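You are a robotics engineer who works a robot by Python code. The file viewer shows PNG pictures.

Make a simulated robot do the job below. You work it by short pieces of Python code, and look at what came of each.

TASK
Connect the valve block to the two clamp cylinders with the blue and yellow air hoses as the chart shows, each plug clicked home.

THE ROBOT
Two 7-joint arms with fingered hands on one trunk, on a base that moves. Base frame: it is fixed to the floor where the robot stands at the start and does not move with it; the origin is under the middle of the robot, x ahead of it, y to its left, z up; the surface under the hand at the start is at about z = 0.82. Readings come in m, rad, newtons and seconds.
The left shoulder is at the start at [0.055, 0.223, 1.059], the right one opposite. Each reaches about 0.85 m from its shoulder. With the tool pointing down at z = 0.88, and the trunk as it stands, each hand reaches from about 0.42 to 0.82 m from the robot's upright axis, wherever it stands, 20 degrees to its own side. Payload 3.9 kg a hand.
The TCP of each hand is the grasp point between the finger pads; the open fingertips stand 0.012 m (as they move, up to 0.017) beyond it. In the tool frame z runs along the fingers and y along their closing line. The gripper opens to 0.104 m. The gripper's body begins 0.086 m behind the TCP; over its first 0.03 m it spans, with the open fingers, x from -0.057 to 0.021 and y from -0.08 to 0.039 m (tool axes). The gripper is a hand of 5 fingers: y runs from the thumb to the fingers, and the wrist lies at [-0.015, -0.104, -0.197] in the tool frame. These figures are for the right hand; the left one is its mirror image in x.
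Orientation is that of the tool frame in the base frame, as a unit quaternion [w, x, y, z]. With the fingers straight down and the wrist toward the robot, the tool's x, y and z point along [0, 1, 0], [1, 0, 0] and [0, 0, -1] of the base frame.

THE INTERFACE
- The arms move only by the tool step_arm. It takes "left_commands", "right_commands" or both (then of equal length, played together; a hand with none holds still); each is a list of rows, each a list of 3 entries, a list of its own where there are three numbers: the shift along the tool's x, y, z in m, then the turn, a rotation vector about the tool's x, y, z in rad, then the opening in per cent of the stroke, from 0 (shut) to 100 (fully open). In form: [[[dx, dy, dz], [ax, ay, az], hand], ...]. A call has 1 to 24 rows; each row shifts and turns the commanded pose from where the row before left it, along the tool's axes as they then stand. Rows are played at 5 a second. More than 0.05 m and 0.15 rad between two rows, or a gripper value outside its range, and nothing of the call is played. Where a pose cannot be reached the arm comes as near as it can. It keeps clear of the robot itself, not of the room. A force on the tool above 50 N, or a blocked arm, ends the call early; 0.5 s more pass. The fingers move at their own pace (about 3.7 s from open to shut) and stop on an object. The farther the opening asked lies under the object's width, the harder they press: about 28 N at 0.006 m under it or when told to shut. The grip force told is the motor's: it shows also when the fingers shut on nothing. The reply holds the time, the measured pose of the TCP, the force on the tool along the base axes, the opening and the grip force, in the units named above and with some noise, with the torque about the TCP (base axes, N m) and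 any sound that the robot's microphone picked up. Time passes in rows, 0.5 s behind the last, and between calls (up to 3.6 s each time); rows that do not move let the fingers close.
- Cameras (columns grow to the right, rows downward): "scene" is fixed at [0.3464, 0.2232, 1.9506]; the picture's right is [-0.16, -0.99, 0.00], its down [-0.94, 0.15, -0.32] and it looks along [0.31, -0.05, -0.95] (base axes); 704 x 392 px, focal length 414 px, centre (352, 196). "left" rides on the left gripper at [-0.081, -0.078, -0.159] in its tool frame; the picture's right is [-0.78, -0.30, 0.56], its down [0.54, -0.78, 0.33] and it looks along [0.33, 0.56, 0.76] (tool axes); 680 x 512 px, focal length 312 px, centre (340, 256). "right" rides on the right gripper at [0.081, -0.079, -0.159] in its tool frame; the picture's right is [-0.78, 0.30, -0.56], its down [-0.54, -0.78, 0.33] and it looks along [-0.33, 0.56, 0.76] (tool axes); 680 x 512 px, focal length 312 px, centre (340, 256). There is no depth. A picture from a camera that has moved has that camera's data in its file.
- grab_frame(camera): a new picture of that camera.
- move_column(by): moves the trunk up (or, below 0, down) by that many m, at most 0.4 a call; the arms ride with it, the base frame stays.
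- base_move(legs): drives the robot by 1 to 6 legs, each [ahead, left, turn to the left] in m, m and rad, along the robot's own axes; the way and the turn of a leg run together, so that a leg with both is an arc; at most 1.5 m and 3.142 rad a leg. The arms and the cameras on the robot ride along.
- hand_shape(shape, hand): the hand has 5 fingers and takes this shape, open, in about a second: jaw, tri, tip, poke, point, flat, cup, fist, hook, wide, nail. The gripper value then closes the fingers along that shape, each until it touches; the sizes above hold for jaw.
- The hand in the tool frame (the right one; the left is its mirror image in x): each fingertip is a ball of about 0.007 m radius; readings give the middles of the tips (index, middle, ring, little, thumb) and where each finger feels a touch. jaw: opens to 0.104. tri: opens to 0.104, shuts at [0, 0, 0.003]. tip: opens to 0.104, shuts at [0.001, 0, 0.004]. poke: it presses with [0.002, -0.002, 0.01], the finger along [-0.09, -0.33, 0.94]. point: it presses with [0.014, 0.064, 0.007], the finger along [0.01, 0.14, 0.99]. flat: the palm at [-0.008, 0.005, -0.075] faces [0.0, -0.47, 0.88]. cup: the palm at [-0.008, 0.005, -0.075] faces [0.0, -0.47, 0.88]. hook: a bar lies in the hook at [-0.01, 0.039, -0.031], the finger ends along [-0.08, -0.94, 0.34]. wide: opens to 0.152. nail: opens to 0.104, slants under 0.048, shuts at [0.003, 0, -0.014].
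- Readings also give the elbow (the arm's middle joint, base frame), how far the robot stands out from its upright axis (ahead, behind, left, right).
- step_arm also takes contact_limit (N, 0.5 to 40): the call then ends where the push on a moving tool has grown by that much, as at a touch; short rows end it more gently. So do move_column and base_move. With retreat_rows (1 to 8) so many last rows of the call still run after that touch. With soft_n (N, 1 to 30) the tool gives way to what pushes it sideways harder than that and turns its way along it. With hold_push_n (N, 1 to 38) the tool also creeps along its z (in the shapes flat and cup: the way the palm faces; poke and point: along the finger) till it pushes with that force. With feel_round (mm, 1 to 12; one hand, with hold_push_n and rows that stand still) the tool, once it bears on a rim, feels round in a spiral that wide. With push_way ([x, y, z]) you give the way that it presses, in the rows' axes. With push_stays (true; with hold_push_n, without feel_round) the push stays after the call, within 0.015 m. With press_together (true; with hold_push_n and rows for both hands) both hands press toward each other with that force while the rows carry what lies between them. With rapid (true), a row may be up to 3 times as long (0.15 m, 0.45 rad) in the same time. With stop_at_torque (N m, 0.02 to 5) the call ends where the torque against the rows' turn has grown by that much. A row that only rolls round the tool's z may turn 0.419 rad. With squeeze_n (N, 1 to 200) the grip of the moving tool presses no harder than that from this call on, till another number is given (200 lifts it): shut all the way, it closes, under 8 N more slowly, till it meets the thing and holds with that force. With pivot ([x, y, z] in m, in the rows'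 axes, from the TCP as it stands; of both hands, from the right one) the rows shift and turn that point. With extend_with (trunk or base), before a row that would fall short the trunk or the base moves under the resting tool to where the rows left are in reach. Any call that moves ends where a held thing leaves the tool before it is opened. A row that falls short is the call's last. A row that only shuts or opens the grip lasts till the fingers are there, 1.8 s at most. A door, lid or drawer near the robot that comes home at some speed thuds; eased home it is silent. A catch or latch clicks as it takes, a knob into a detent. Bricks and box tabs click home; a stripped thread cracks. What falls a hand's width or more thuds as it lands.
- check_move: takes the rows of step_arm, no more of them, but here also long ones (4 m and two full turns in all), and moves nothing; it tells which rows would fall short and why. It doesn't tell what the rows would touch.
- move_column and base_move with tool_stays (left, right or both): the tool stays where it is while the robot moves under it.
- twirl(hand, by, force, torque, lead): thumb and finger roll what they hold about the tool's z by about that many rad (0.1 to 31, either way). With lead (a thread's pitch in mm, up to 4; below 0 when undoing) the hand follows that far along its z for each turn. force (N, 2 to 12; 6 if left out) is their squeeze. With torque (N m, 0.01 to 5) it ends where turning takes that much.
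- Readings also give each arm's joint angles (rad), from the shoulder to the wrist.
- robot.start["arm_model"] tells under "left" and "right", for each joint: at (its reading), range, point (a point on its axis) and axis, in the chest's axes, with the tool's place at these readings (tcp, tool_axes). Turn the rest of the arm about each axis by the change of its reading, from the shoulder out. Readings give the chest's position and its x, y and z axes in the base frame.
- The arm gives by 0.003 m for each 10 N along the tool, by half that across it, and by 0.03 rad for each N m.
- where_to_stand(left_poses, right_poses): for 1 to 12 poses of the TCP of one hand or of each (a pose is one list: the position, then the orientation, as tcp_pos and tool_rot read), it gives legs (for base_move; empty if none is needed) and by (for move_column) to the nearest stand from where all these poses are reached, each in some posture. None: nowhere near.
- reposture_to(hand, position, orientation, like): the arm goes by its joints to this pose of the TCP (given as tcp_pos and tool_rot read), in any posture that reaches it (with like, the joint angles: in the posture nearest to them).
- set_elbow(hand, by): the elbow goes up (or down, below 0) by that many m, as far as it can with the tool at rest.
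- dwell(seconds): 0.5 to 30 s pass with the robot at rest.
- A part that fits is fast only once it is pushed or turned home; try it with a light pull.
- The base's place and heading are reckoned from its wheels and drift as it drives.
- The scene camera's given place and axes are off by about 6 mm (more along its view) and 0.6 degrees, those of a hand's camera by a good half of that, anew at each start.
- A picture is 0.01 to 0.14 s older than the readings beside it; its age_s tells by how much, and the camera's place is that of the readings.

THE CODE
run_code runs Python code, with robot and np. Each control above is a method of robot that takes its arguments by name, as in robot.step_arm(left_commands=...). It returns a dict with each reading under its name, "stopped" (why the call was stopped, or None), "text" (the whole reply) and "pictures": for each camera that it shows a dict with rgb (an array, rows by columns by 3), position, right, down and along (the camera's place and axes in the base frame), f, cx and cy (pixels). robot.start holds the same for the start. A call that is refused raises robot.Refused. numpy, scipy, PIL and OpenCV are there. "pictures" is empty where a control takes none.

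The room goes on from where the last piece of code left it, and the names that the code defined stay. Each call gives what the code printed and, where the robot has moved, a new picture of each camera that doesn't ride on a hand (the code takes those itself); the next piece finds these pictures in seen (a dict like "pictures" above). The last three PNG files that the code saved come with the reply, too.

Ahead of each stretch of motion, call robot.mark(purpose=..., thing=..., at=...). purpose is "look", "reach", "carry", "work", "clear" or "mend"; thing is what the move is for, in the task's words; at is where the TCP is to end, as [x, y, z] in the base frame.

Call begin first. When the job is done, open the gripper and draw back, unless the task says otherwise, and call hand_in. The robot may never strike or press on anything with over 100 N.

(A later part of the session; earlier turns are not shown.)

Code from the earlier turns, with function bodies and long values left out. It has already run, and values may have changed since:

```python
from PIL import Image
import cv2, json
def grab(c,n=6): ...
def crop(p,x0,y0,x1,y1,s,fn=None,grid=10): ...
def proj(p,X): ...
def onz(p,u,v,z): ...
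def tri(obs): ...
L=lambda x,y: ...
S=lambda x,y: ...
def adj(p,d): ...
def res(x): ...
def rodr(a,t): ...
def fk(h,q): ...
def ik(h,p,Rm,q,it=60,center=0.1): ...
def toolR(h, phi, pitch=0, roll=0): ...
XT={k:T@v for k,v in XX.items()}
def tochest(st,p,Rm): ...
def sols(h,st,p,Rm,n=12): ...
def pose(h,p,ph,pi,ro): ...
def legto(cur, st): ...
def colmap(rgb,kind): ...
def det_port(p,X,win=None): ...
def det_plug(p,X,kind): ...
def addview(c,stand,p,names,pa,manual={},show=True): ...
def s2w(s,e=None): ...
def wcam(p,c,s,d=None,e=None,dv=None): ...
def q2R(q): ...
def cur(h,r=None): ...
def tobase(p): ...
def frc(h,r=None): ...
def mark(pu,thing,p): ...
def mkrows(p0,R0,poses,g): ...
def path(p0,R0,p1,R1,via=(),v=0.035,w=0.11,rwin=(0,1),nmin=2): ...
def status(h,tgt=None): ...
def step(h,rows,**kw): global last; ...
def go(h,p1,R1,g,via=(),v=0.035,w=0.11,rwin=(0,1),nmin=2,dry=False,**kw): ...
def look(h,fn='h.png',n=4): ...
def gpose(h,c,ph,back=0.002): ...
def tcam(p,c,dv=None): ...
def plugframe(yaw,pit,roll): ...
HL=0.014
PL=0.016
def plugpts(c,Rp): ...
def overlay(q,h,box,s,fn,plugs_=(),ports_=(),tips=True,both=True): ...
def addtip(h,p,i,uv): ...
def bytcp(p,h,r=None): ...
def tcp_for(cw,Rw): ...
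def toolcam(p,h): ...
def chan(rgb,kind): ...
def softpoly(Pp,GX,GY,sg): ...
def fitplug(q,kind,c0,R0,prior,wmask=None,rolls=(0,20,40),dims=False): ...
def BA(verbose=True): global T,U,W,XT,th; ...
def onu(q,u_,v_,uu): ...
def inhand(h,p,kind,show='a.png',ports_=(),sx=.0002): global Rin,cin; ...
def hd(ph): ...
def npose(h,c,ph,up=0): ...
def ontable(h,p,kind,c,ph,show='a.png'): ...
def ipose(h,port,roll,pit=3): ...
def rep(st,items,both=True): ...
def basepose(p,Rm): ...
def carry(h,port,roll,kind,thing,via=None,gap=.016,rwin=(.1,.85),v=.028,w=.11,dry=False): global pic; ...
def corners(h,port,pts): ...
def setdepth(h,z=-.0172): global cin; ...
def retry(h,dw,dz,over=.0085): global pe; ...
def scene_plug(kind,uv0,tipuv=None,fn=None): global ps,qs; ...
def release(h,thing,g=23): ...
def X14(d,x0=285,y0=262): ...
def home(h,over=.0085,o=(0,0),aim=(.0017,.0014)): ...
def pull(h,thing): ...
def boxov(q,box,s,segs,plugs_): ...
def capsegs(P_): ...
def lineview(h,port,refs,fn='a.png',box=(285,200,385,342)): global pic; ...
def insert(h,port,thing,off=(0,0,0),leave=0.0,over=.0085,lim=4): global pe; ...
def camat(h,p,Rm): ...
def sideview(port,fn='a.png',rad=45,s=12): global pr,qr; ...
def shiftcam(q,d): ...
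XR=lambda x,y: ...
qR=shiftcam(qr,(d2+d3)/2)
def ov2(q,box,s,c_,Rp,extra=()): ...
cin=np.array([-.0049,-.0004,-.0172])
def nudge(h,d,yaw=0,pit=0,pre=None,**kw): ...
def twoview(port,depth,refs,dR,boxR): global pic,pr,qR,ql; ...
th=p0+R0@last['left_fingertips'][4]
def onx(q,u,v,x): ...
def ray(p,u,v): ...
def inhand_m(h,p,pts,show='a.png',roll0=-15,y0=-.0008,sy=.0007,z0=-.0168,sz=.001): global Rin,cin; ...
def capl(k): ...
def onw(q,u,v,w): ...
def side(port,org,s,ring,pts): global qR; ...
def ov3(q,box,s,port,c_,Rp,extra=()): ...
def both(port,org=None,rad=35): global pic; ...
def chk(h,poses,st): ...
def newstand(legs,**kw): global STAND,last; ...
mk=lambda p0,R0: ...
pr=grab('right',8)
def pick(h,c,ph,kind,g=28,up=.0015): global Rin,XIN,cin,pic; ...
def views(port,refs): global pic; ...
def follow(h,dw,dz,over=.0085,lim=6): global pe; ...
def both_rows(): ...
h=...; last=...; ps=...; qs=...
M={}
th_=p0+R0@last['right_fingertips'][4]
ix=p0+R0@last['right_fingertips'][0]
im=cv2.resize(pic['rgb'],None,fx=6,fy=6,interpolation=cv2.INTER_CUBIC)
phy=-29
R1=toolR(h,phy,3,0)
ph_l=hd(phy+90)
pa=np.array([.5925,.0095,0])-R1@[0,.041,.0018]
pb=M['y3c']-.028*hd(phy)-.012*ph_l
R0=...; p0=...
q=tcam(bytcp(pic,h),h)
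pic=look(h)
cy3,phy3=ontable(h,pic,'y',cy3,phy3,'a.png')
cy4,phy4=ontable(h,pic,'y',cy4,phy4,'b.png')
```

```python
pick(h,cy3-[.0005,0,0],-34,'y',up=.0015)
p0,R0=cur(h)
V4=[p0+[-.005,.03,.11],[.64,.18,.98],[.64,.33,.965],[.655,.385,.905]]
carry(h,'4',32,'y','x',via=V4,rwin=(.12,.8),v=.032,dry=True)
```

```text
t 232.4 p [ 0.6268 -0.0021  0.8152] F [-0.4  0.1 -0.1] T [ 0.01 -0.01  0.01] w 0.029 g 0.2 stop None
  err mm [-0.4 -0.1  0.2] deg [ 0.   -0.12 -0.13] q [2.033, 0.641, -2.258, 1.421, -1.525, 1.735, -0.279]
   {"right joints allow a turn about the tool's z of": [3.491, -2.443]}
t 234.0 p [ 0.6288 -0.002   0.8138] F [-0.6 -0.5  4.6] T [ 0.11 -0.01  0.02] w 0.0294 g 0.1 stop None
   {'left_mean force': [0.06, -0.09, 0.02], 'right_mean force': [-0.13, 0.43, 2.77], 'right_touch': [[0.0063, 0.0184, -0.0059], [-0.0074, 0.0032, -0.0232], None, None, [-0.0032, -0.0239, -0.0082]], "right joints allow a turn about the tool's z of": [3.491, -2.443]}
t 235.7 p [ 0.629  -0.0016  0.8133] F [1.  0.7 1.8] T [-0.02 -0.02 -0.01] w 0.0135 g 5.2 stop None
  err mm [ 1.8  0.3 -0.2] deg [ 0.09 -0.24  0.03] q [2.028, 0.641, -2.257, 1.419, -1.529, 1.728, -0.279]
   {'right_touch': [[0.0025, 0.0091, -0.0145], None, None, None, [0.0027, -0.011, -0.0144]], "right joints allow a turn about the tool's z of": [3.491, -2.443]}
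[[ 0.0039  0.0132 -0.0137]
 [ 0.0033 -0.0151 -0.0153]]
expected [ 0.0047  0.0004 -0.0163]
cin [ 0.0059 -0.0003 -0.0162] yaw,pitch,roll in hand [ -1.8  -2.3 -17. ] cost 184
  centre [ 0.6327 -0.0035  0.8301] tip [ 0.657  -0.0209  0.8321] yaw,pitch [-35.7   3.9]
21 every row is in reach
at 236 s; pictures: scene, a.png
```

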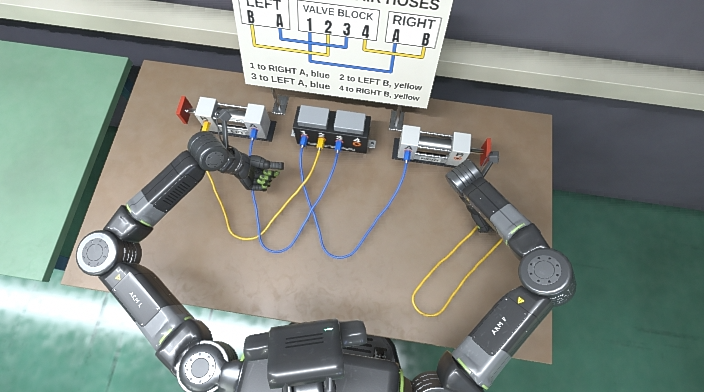

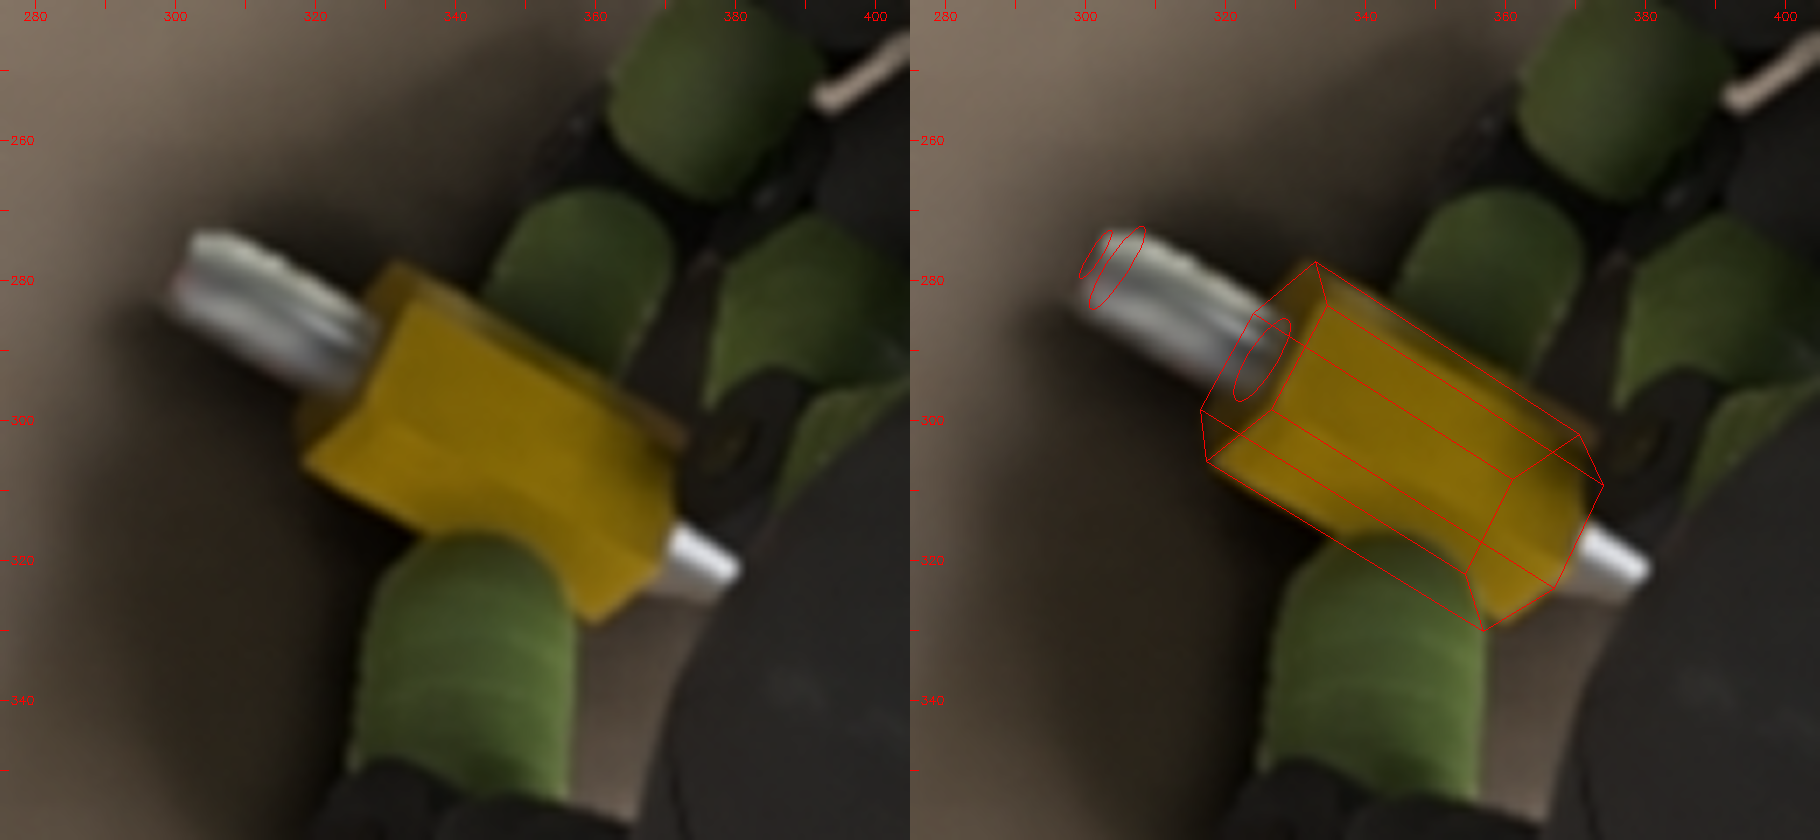

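```python
def sideview(port,fn='a.png',rad=45,s=12):
    global pr,qr
    o='right' if h=='left' else 'left'
    pr=grab(o,8);qr=tcam(bytcp(pr,o),o);qr['rgb']=(255*(qr['rgb']/255.)**.75).astype(np.uint8)
    u_,v_=proj(qr,XT[port]-[.02,0,0]).astype(int);x0=min(max(0,u_-rad-15),680-2*rad-30);y1=min(512,v_+rad)
    crop(qr,x0,y1-2*rad-20,x0+2*rad+30,y1,s,fn);print('origin',x0,y1-2*rad-20,s,np.round(proj(qr,XT[port]),1))
def views(port,refs,segs=None,box=(240,200,440,450),sc=6,**kw):
    print(np.array(last[h+'_fingertips'])[[0,4]])
    q,cc=both(port);crop(q,285,262,395,342,14,'c.png')
    segs=segs or [[XT['1']+[0,.028,.043],XT['4']+[0,-.028,.043]],[XT['4']+[0,-.028,.043],XT['4']+[.06,-.028,.043]]]
    Image.fromarray(boxov(q,box,sc,segs,[(XT[k]-[.0142,0,0],plugframe(0,0,r_)) for k,r_ in refs]+[(np.array([cc[0],*XT[port][1:]]),plugframe(0,0,13))])).save('b.png')
    sideview(port,'a.png',**kw)
XIN=.0055;cin[0]=.0055
ok=carry(h,'4',32,'y','second yellow hose plug to port 4',via=V4,rwin=(.12,.8),v=.032,gap=.013)
if ok: views('4',[('3',10),('2',13)])
```

```text
21 every row is in reach
t 240.9 p [0.7219 0.3947 0.8638] F [-0.2  0.2  1.1] T [-0.02 -0.01  0.04] w 0.0092 g 13.7 stop None
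  err mm [ 0.4  0.  -1.3] deg [-0.49  0.23 -0.23] q [1.922, -0.007, -1.894, 0.892, -1.311, 1.491, -0.677]
   {'right_touch': [[0.0047, 0.0074, -0.0138], None, None, None, [0.0057, -0.0089, -0.0139]], "right joints allow a turn about the tool's z of": [0.349, -3.665]}
cin [ 0.0078 -0.0001 -0.0163] yaw,pitch,roll in hand [ -2.6   1.7 -14.2] cost 341
  centre [0.7287 0.386  0.8781] tip [0.7585 0.3833 0.8796] yaw,pitch [-5.2  2.9]
port [0.7689 0.3853 0.8802]
[[ 0.0053  0.0116 -0.0141]
 [ 0.0051 -0.0139 -0.0144]]
origin 467 268 12 [548.  324.4]
at 241 s; pictures: scene, c.png, b.png, a.png
```

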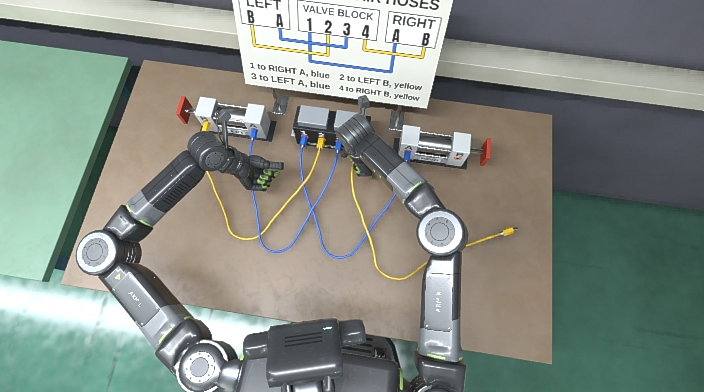

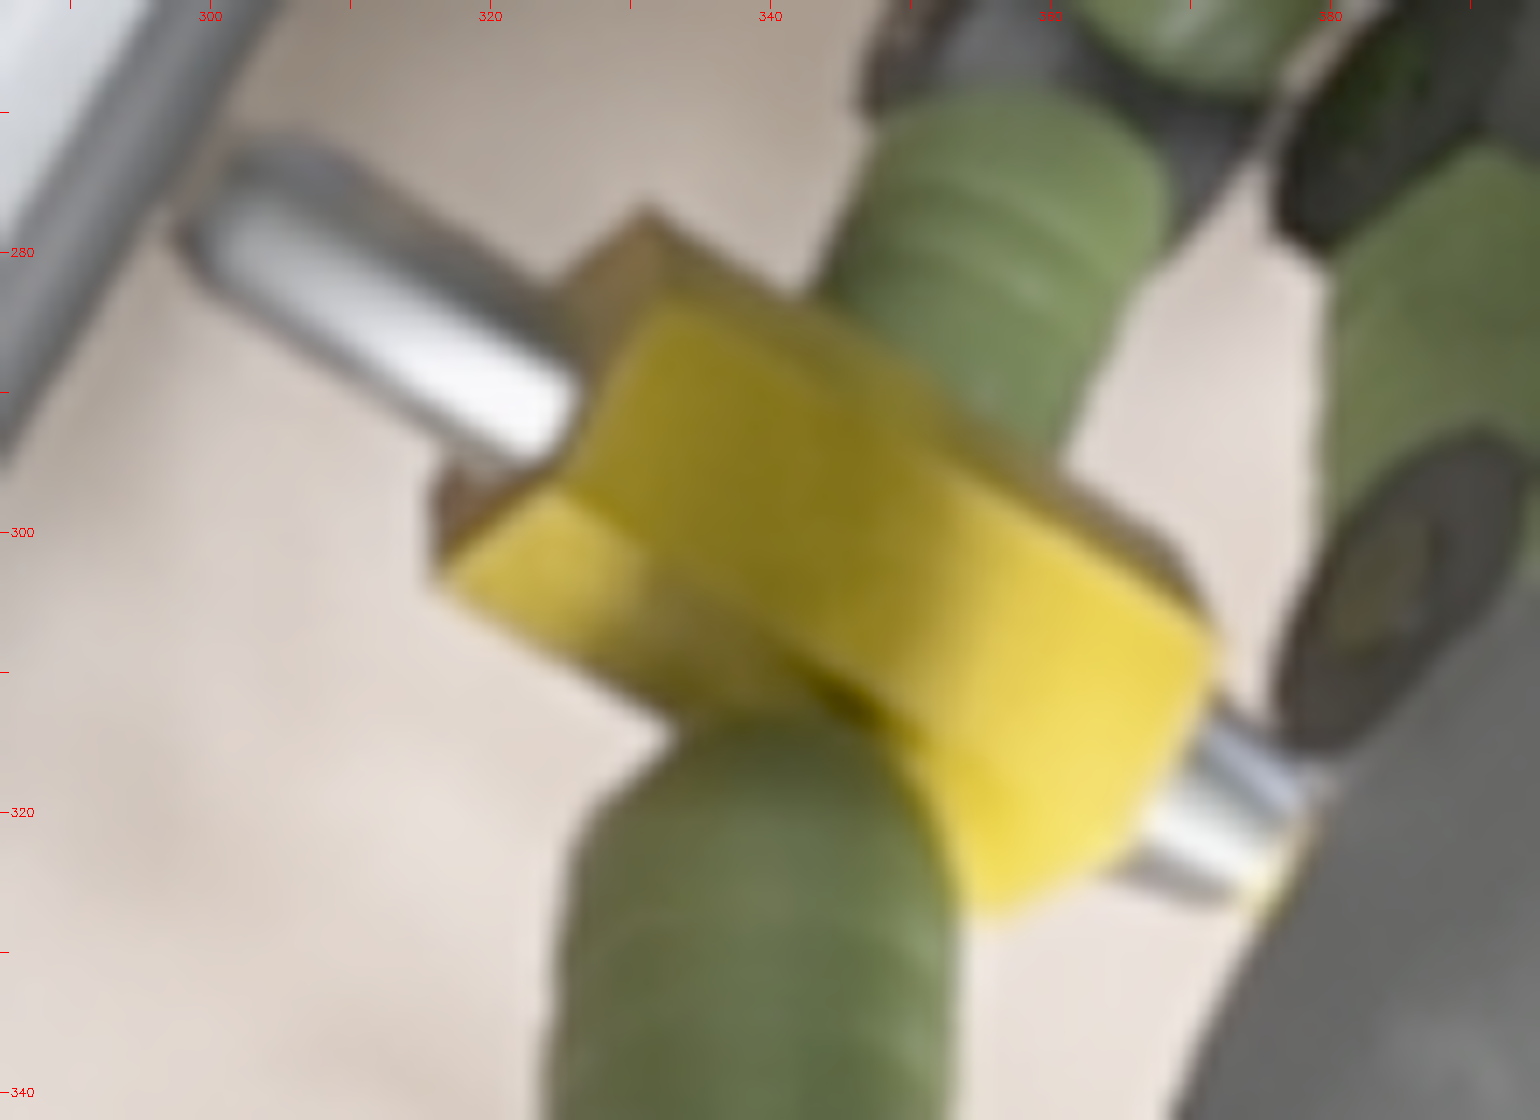

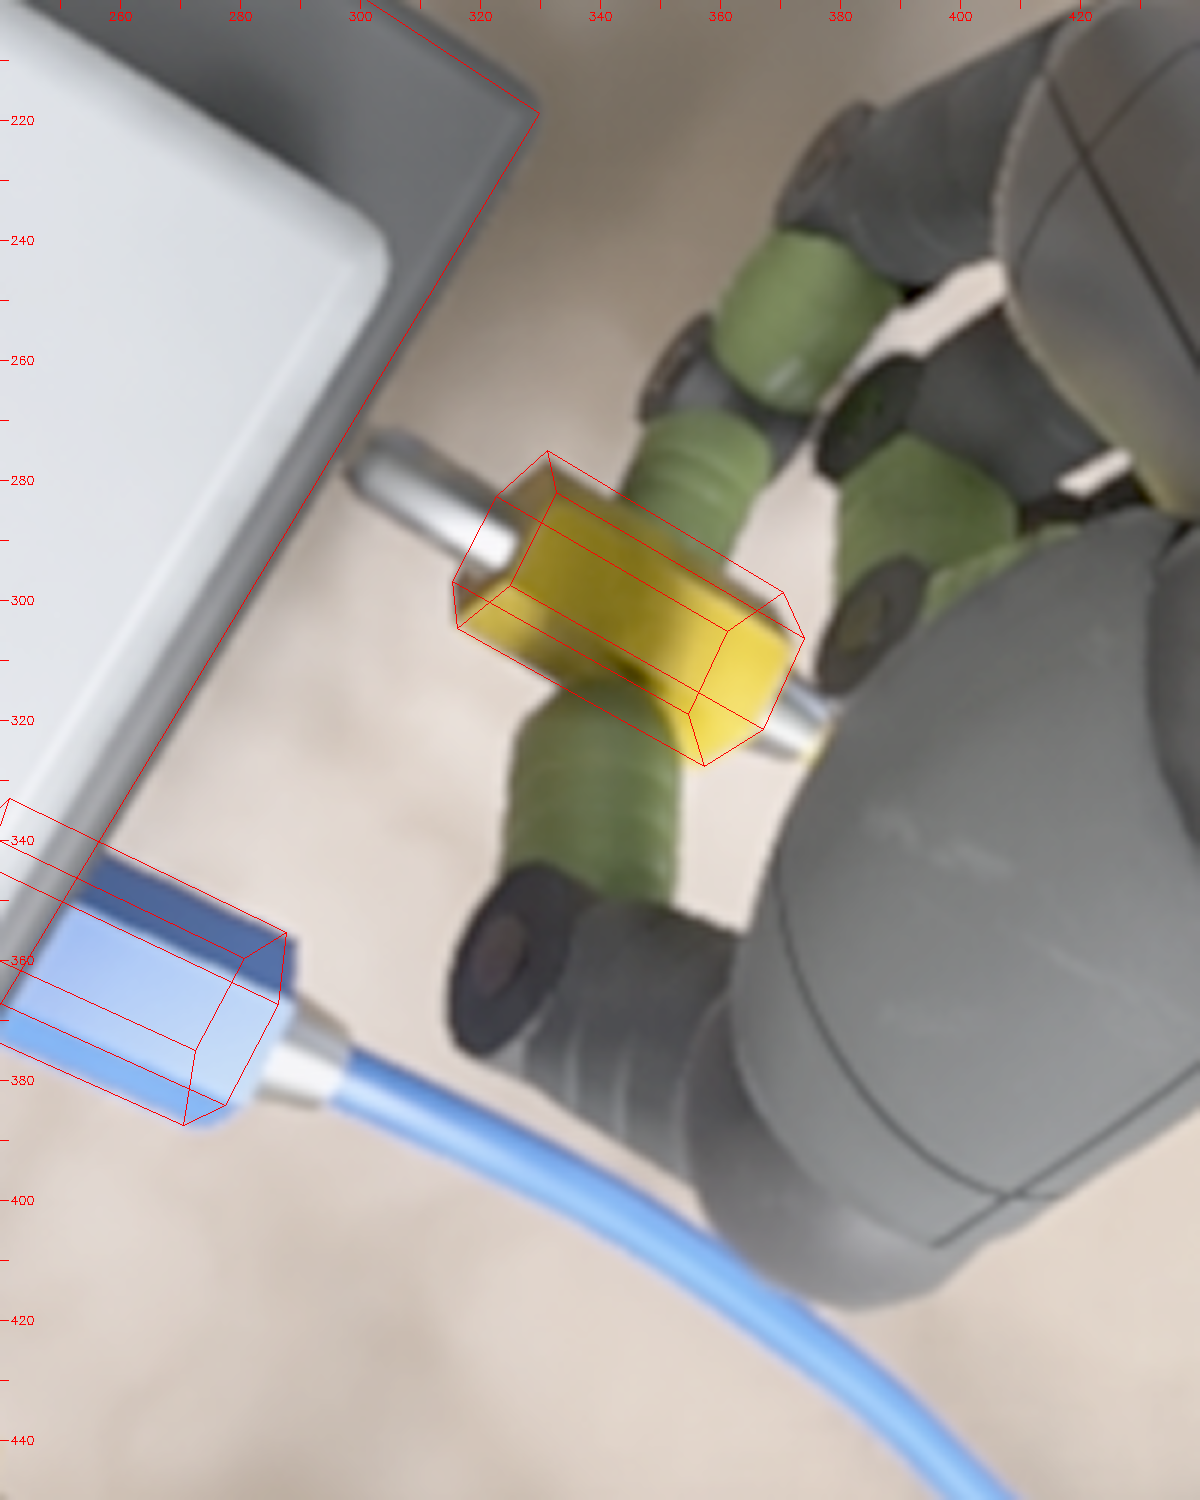

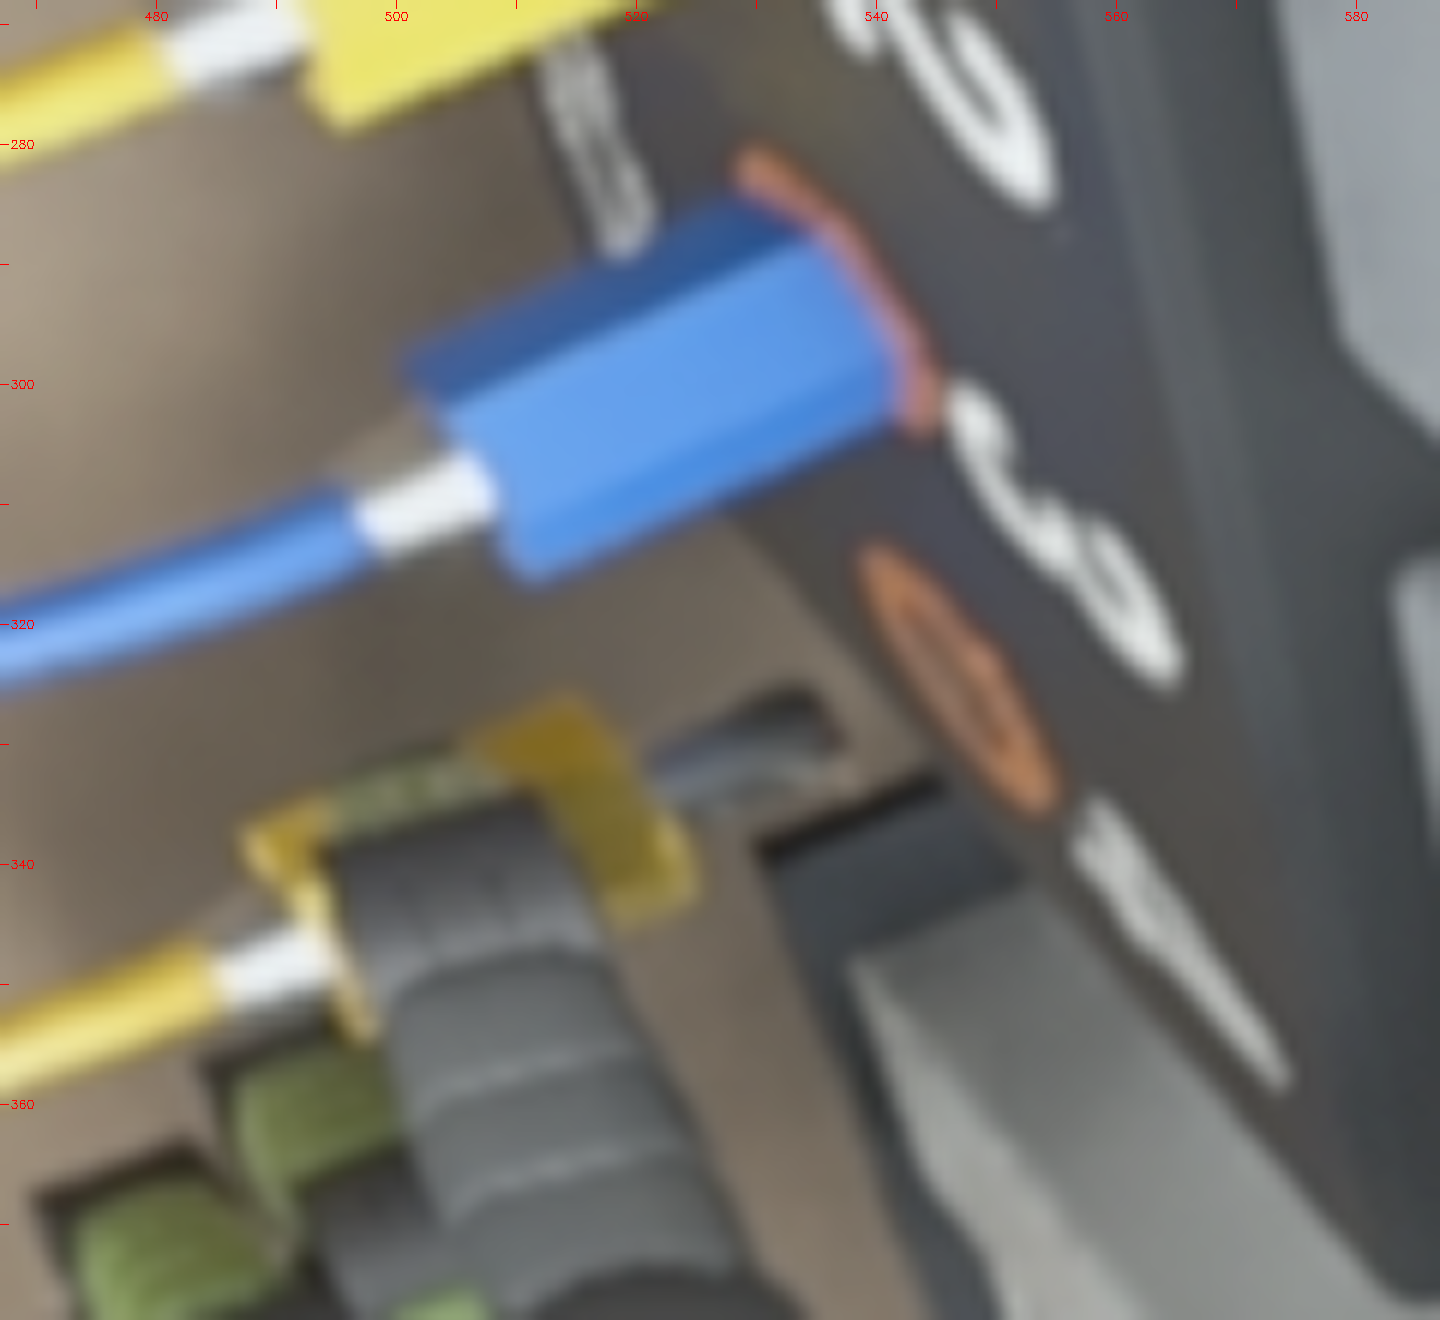

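```python
XIN=.0072
inhand_m(h,pic,X14(dict(A=(648,196),B=(668,300),C=(555,492),D=(432,587),E=(425,485),a=(1178,540),b=(1228,645),c=(1125,850),d=(990,932),tip=(199,185))),show='c.png',roll0=-18,z0=-.0155)
side('4',(467,268),12,(960,680),dict(tip=(HL+PL,(828,710)),front=(HL,(643,792)),rear=(-HL,(300,937))))
Image.fromarray(ov3(qR,(470,275,570,365),14,'4',XT['4']-[.0405,0,0],plugframe(0,0,13),[(XT['3']-[.0145,0,0],plugframe(0,0,10))])).save('a.png')
p0,R0=cur(h);go(h,p0+[.034,0,0],R0,0,dry=True)
```

```text
cin [ 0.007   0.     -0.0161] ypr [ -1.4  -2.6 -18.9] sd [0.3 0.3 0.6 0.5 0.8 1. ] cost 4.8
  centre [0.7279 0.386  0.8778] tip [0.7579 0.385  0.8777] yaw,pitch [-1.9 -0.2]
shift [-1.0104  0.2743]
tip side [-9.3 -0.2 -2.2] hand [-10.9  -0.2  -2.2] model [-11.   -0.2  -2.6]
front side [-24.9   0.3  -1.6] hand [-26.7   0.3  -1.6] model [-27.    0.3  -2.5]
rear side [-54.1   1.2  -1. ] hand [-54.3   1.2  -1. ] model [-55.    1.2  -2.4]
3 every row is in reach
right fingertips at the last pose, as now bent (base frame): [[0.827, 0.108, 0.87], [0.807, 0.102, 0.914], [0.791, 0.106, 0.92], [0.779, 0.109, 0.925], [0.833, 0.128, 0.884]]
at 241 s; pictures: scene, c.png, a.png
```

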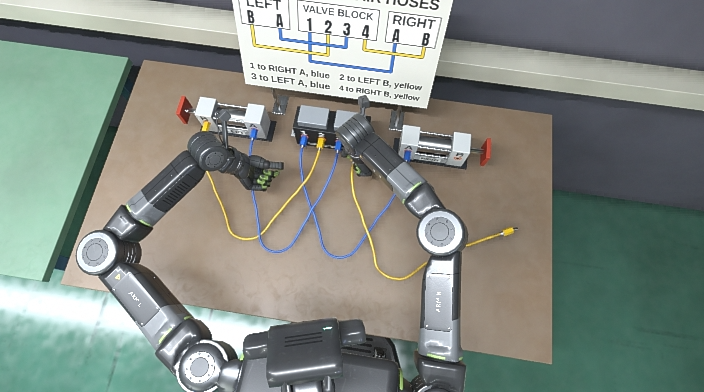

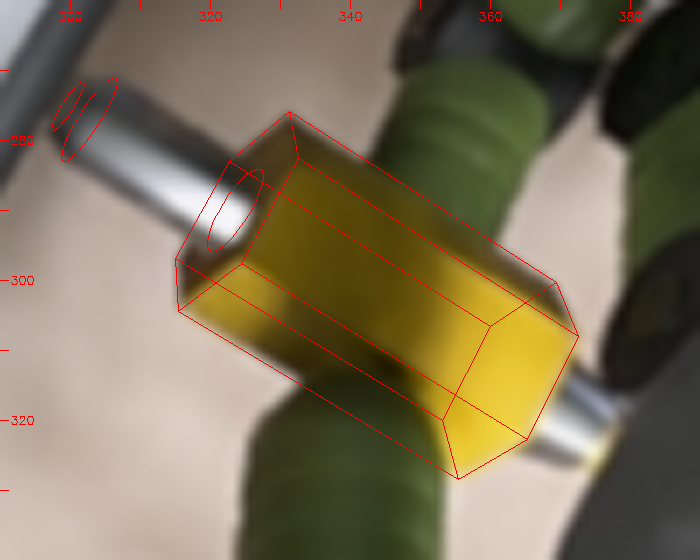

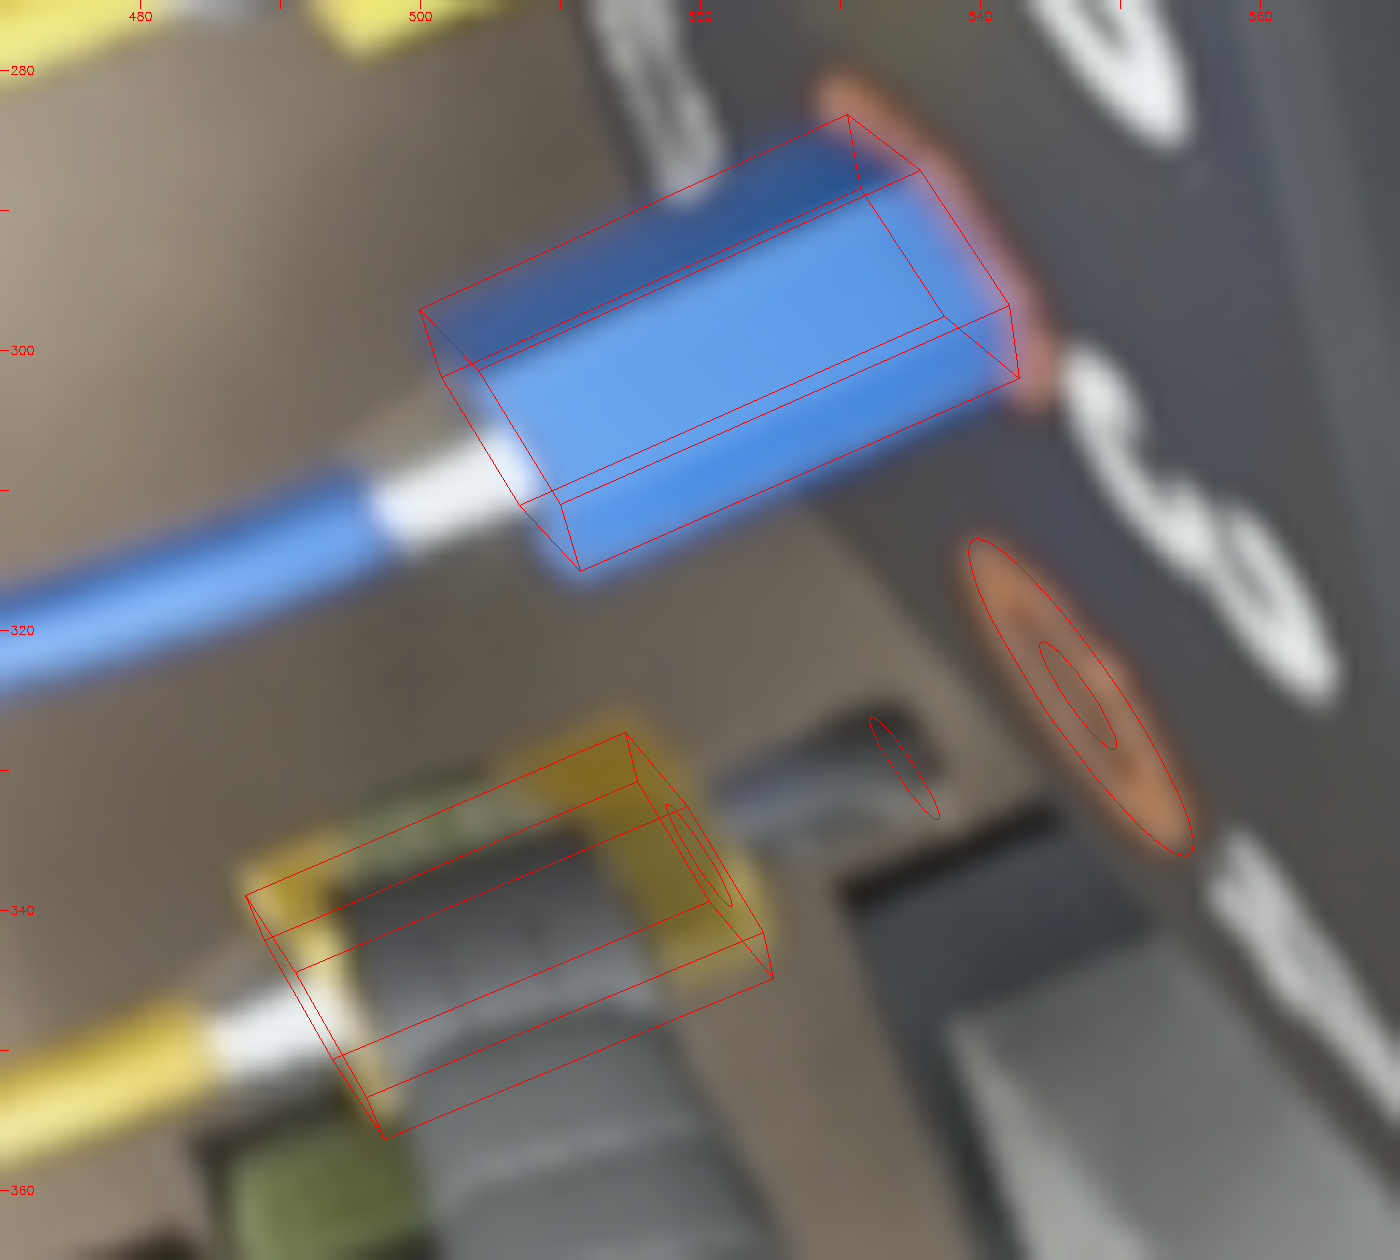

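```python
pe=p0+[.0103+.0142,0,.002];mark('work','second yellow hose plug into port 4',pe)
ok=follow(h,.0001,.0020)
if ok: print('holds',pull(h,'yellow hose plug in port 4'))
sideview('4','a.png',s=9)
```

```text
t 243.3 p [0.7368 0.3944 0.8662] F [-3.5 -0.3 -0.4] T [ 0.04 -0.06 -0.07] w 0.0091 g 13.7 stop None
  err mm [-1.4 -0.4  0.4] deg [0.09 0.13 0.04] q [1.834, -0.04, -1.712, 0.756, -1.489, 1.587, -0.744]
   {'right_touch': [[0.0056, 0.0069, -0.0138], None, None, None, [0.0027, -0.0095, -0.0136]], "right joints allow a turn about the tool's z of": [0.175, -3.491]}
depth 0.004596865679758599
t 245.5 p [0.7501 0.3936 0.8659] F [-13.9  -3.4  -3.7] T [ 0.06 -0.12 -0.17] w 0.0072 g 23.7 stop None
  err mm [ 3.8 -1.2  0.1] deg [ 0.07  0.3  -0.15] q [1.82, -0.117, -1.714, 0.574, -1.489, 1.595, -0.845]
   {'right_touch': [[0.0022, 0.0081, -0.0129], None, None, None, [0.0019, -0.0082, -0.0148]], "right joints allow a turn about the tool's z of": [0.0, -1.92], 'heard': 'snap'}
t 246.5 p [0.7477 0.3934 0.8667] F [ 5.8  2.5 -1.9] T [-0.02  0.03  0.09] w 0.0071 g 23.3 stop None
  err mm [ 1.3 -1.4  0.9] deg [-0.04 -0.55  0.2 ] q [1.829, -0.072, -1.712, 0.677, -1.492, 1.585, -0.792]
   {'right_touch': [[0.0036, 0.0077, -0.0141], None, None, None, [0.0042, -0.0093, -0.0151]], "right joints allow a turn about the tool's z of": [0.175, -1.92]}
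holds True
origin 467 269 9 [547.9 326.3]
at 247 s; pictures: scene, a.png
```

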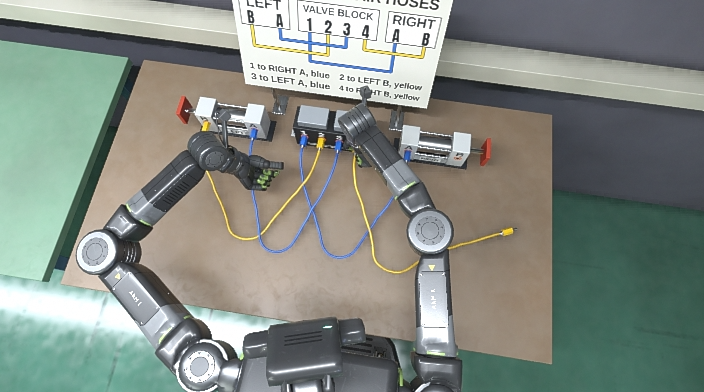

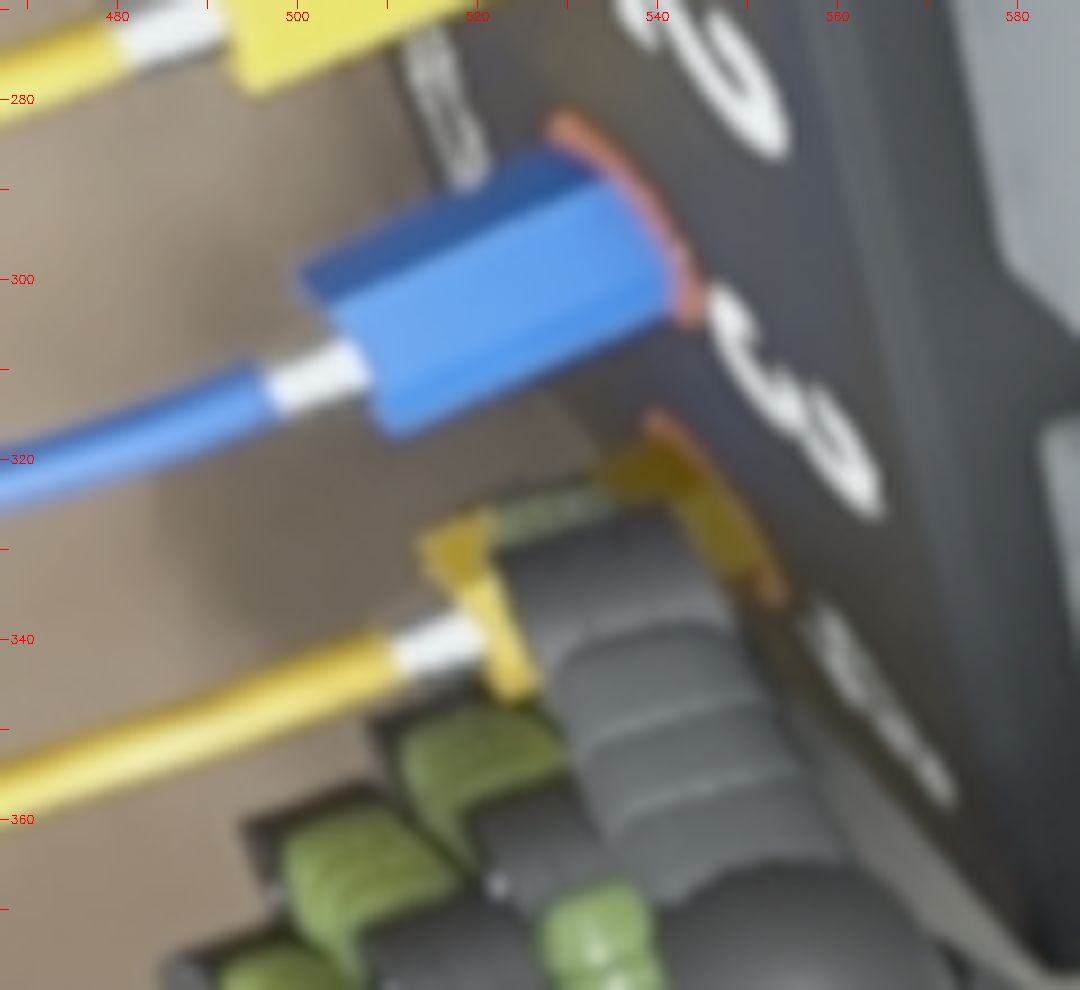

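```python
cy4,uv=scene_plug('y',(508,232));print(cy4,uv);crop(ps,470,210,530,255,16,'b.png')
im=ps['rgb'].astype(float);yy,xx=np.mgrid[215:250,490:525];sub=im[215:250,490:525];wgt=np.clip((sub[...,0]+sub[...,1])/2-sub[...,2]-60,0,None)*(np.hypot(xx-uv[0],yy-uv[1])<17)
Pp=np.array([onz(qs,a+.5,b+.5,.83)[:2] for a,b in zip(xx[wgt>0],yy[wgt>0])]);ev=np.linalg.eigh(np.cov(Pp.T,aweights=wgt[wgt>0]))[1][:,1];ev*=np.sign(ev[0]);phy4=np.degrees(np.arctan2(ev[1],ev[0]));print(phy4)
p1,R1=npose(h,cy4,phy4,.03)
mk=lambda p0,R0:mkrows(p0,R0,path(p0,R0,p1,R1,[p0-R0[:,2]*.055+[-.01,0,0],[.69,.27,.965],[.62,.0,.93],p1+[0,0,.025]],.038,.12,(.15,.95)),28)
rows=mk(*cur(h));ck=robot.check_move(right_commands=rows)['text'].split('\n')[0];print(len(rows),ck)
if 'every row' in ck and -75<phy4<-45:
    release(h,'yellow hose plug in port 4',26)
    mark('reach','other plug of the second yellow hose',npose(h,cy4,phy4)[0])
    step(h,mk(*cur(h)));status(h,(p1,R1))
    pic=look(h);cy4,phy4=ontable(h,pic,'y',cy4,phy4,'a.png')
```

```text
[ 0.5944 -0.0631  0.83  ] [507.8225 231.5001]
-65.05904938379176
17 every row is in reach
t 247.4 p [0.7466 0.3936 0.8658] F [-0.9 -0.4  0.5] T [ 0.02  0.03 -0.01] w 0.0184 g 0.0 stop None
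   {"right joints allow a turn about the tool's z of": [0.175, -1.92]}
t 252.2 p [ 0.5924 -0.06    0.8413] F [ 1.   0.2 -0.5] T [-0.01  0.02 -0.01] w 0.0285 g 0.0 stop None
  err mm [ 0.7 -0.3 -2.2] deg [0.25 0.16 0.18] q [2.044, 0.752, -2.243, 1.257, -1.326, 1.887, -0.044]
   {"right joints allow a turn about the tool's z of": [3.142, -2.967]}
plug [ 0.5932 -0.0607  0.83  ] moved [-1.2  2.4 -0. ] yaw -66.3 roll -1.0 cost 376
at 252 s; pictures: scene, b.png, h.png, a.png
```

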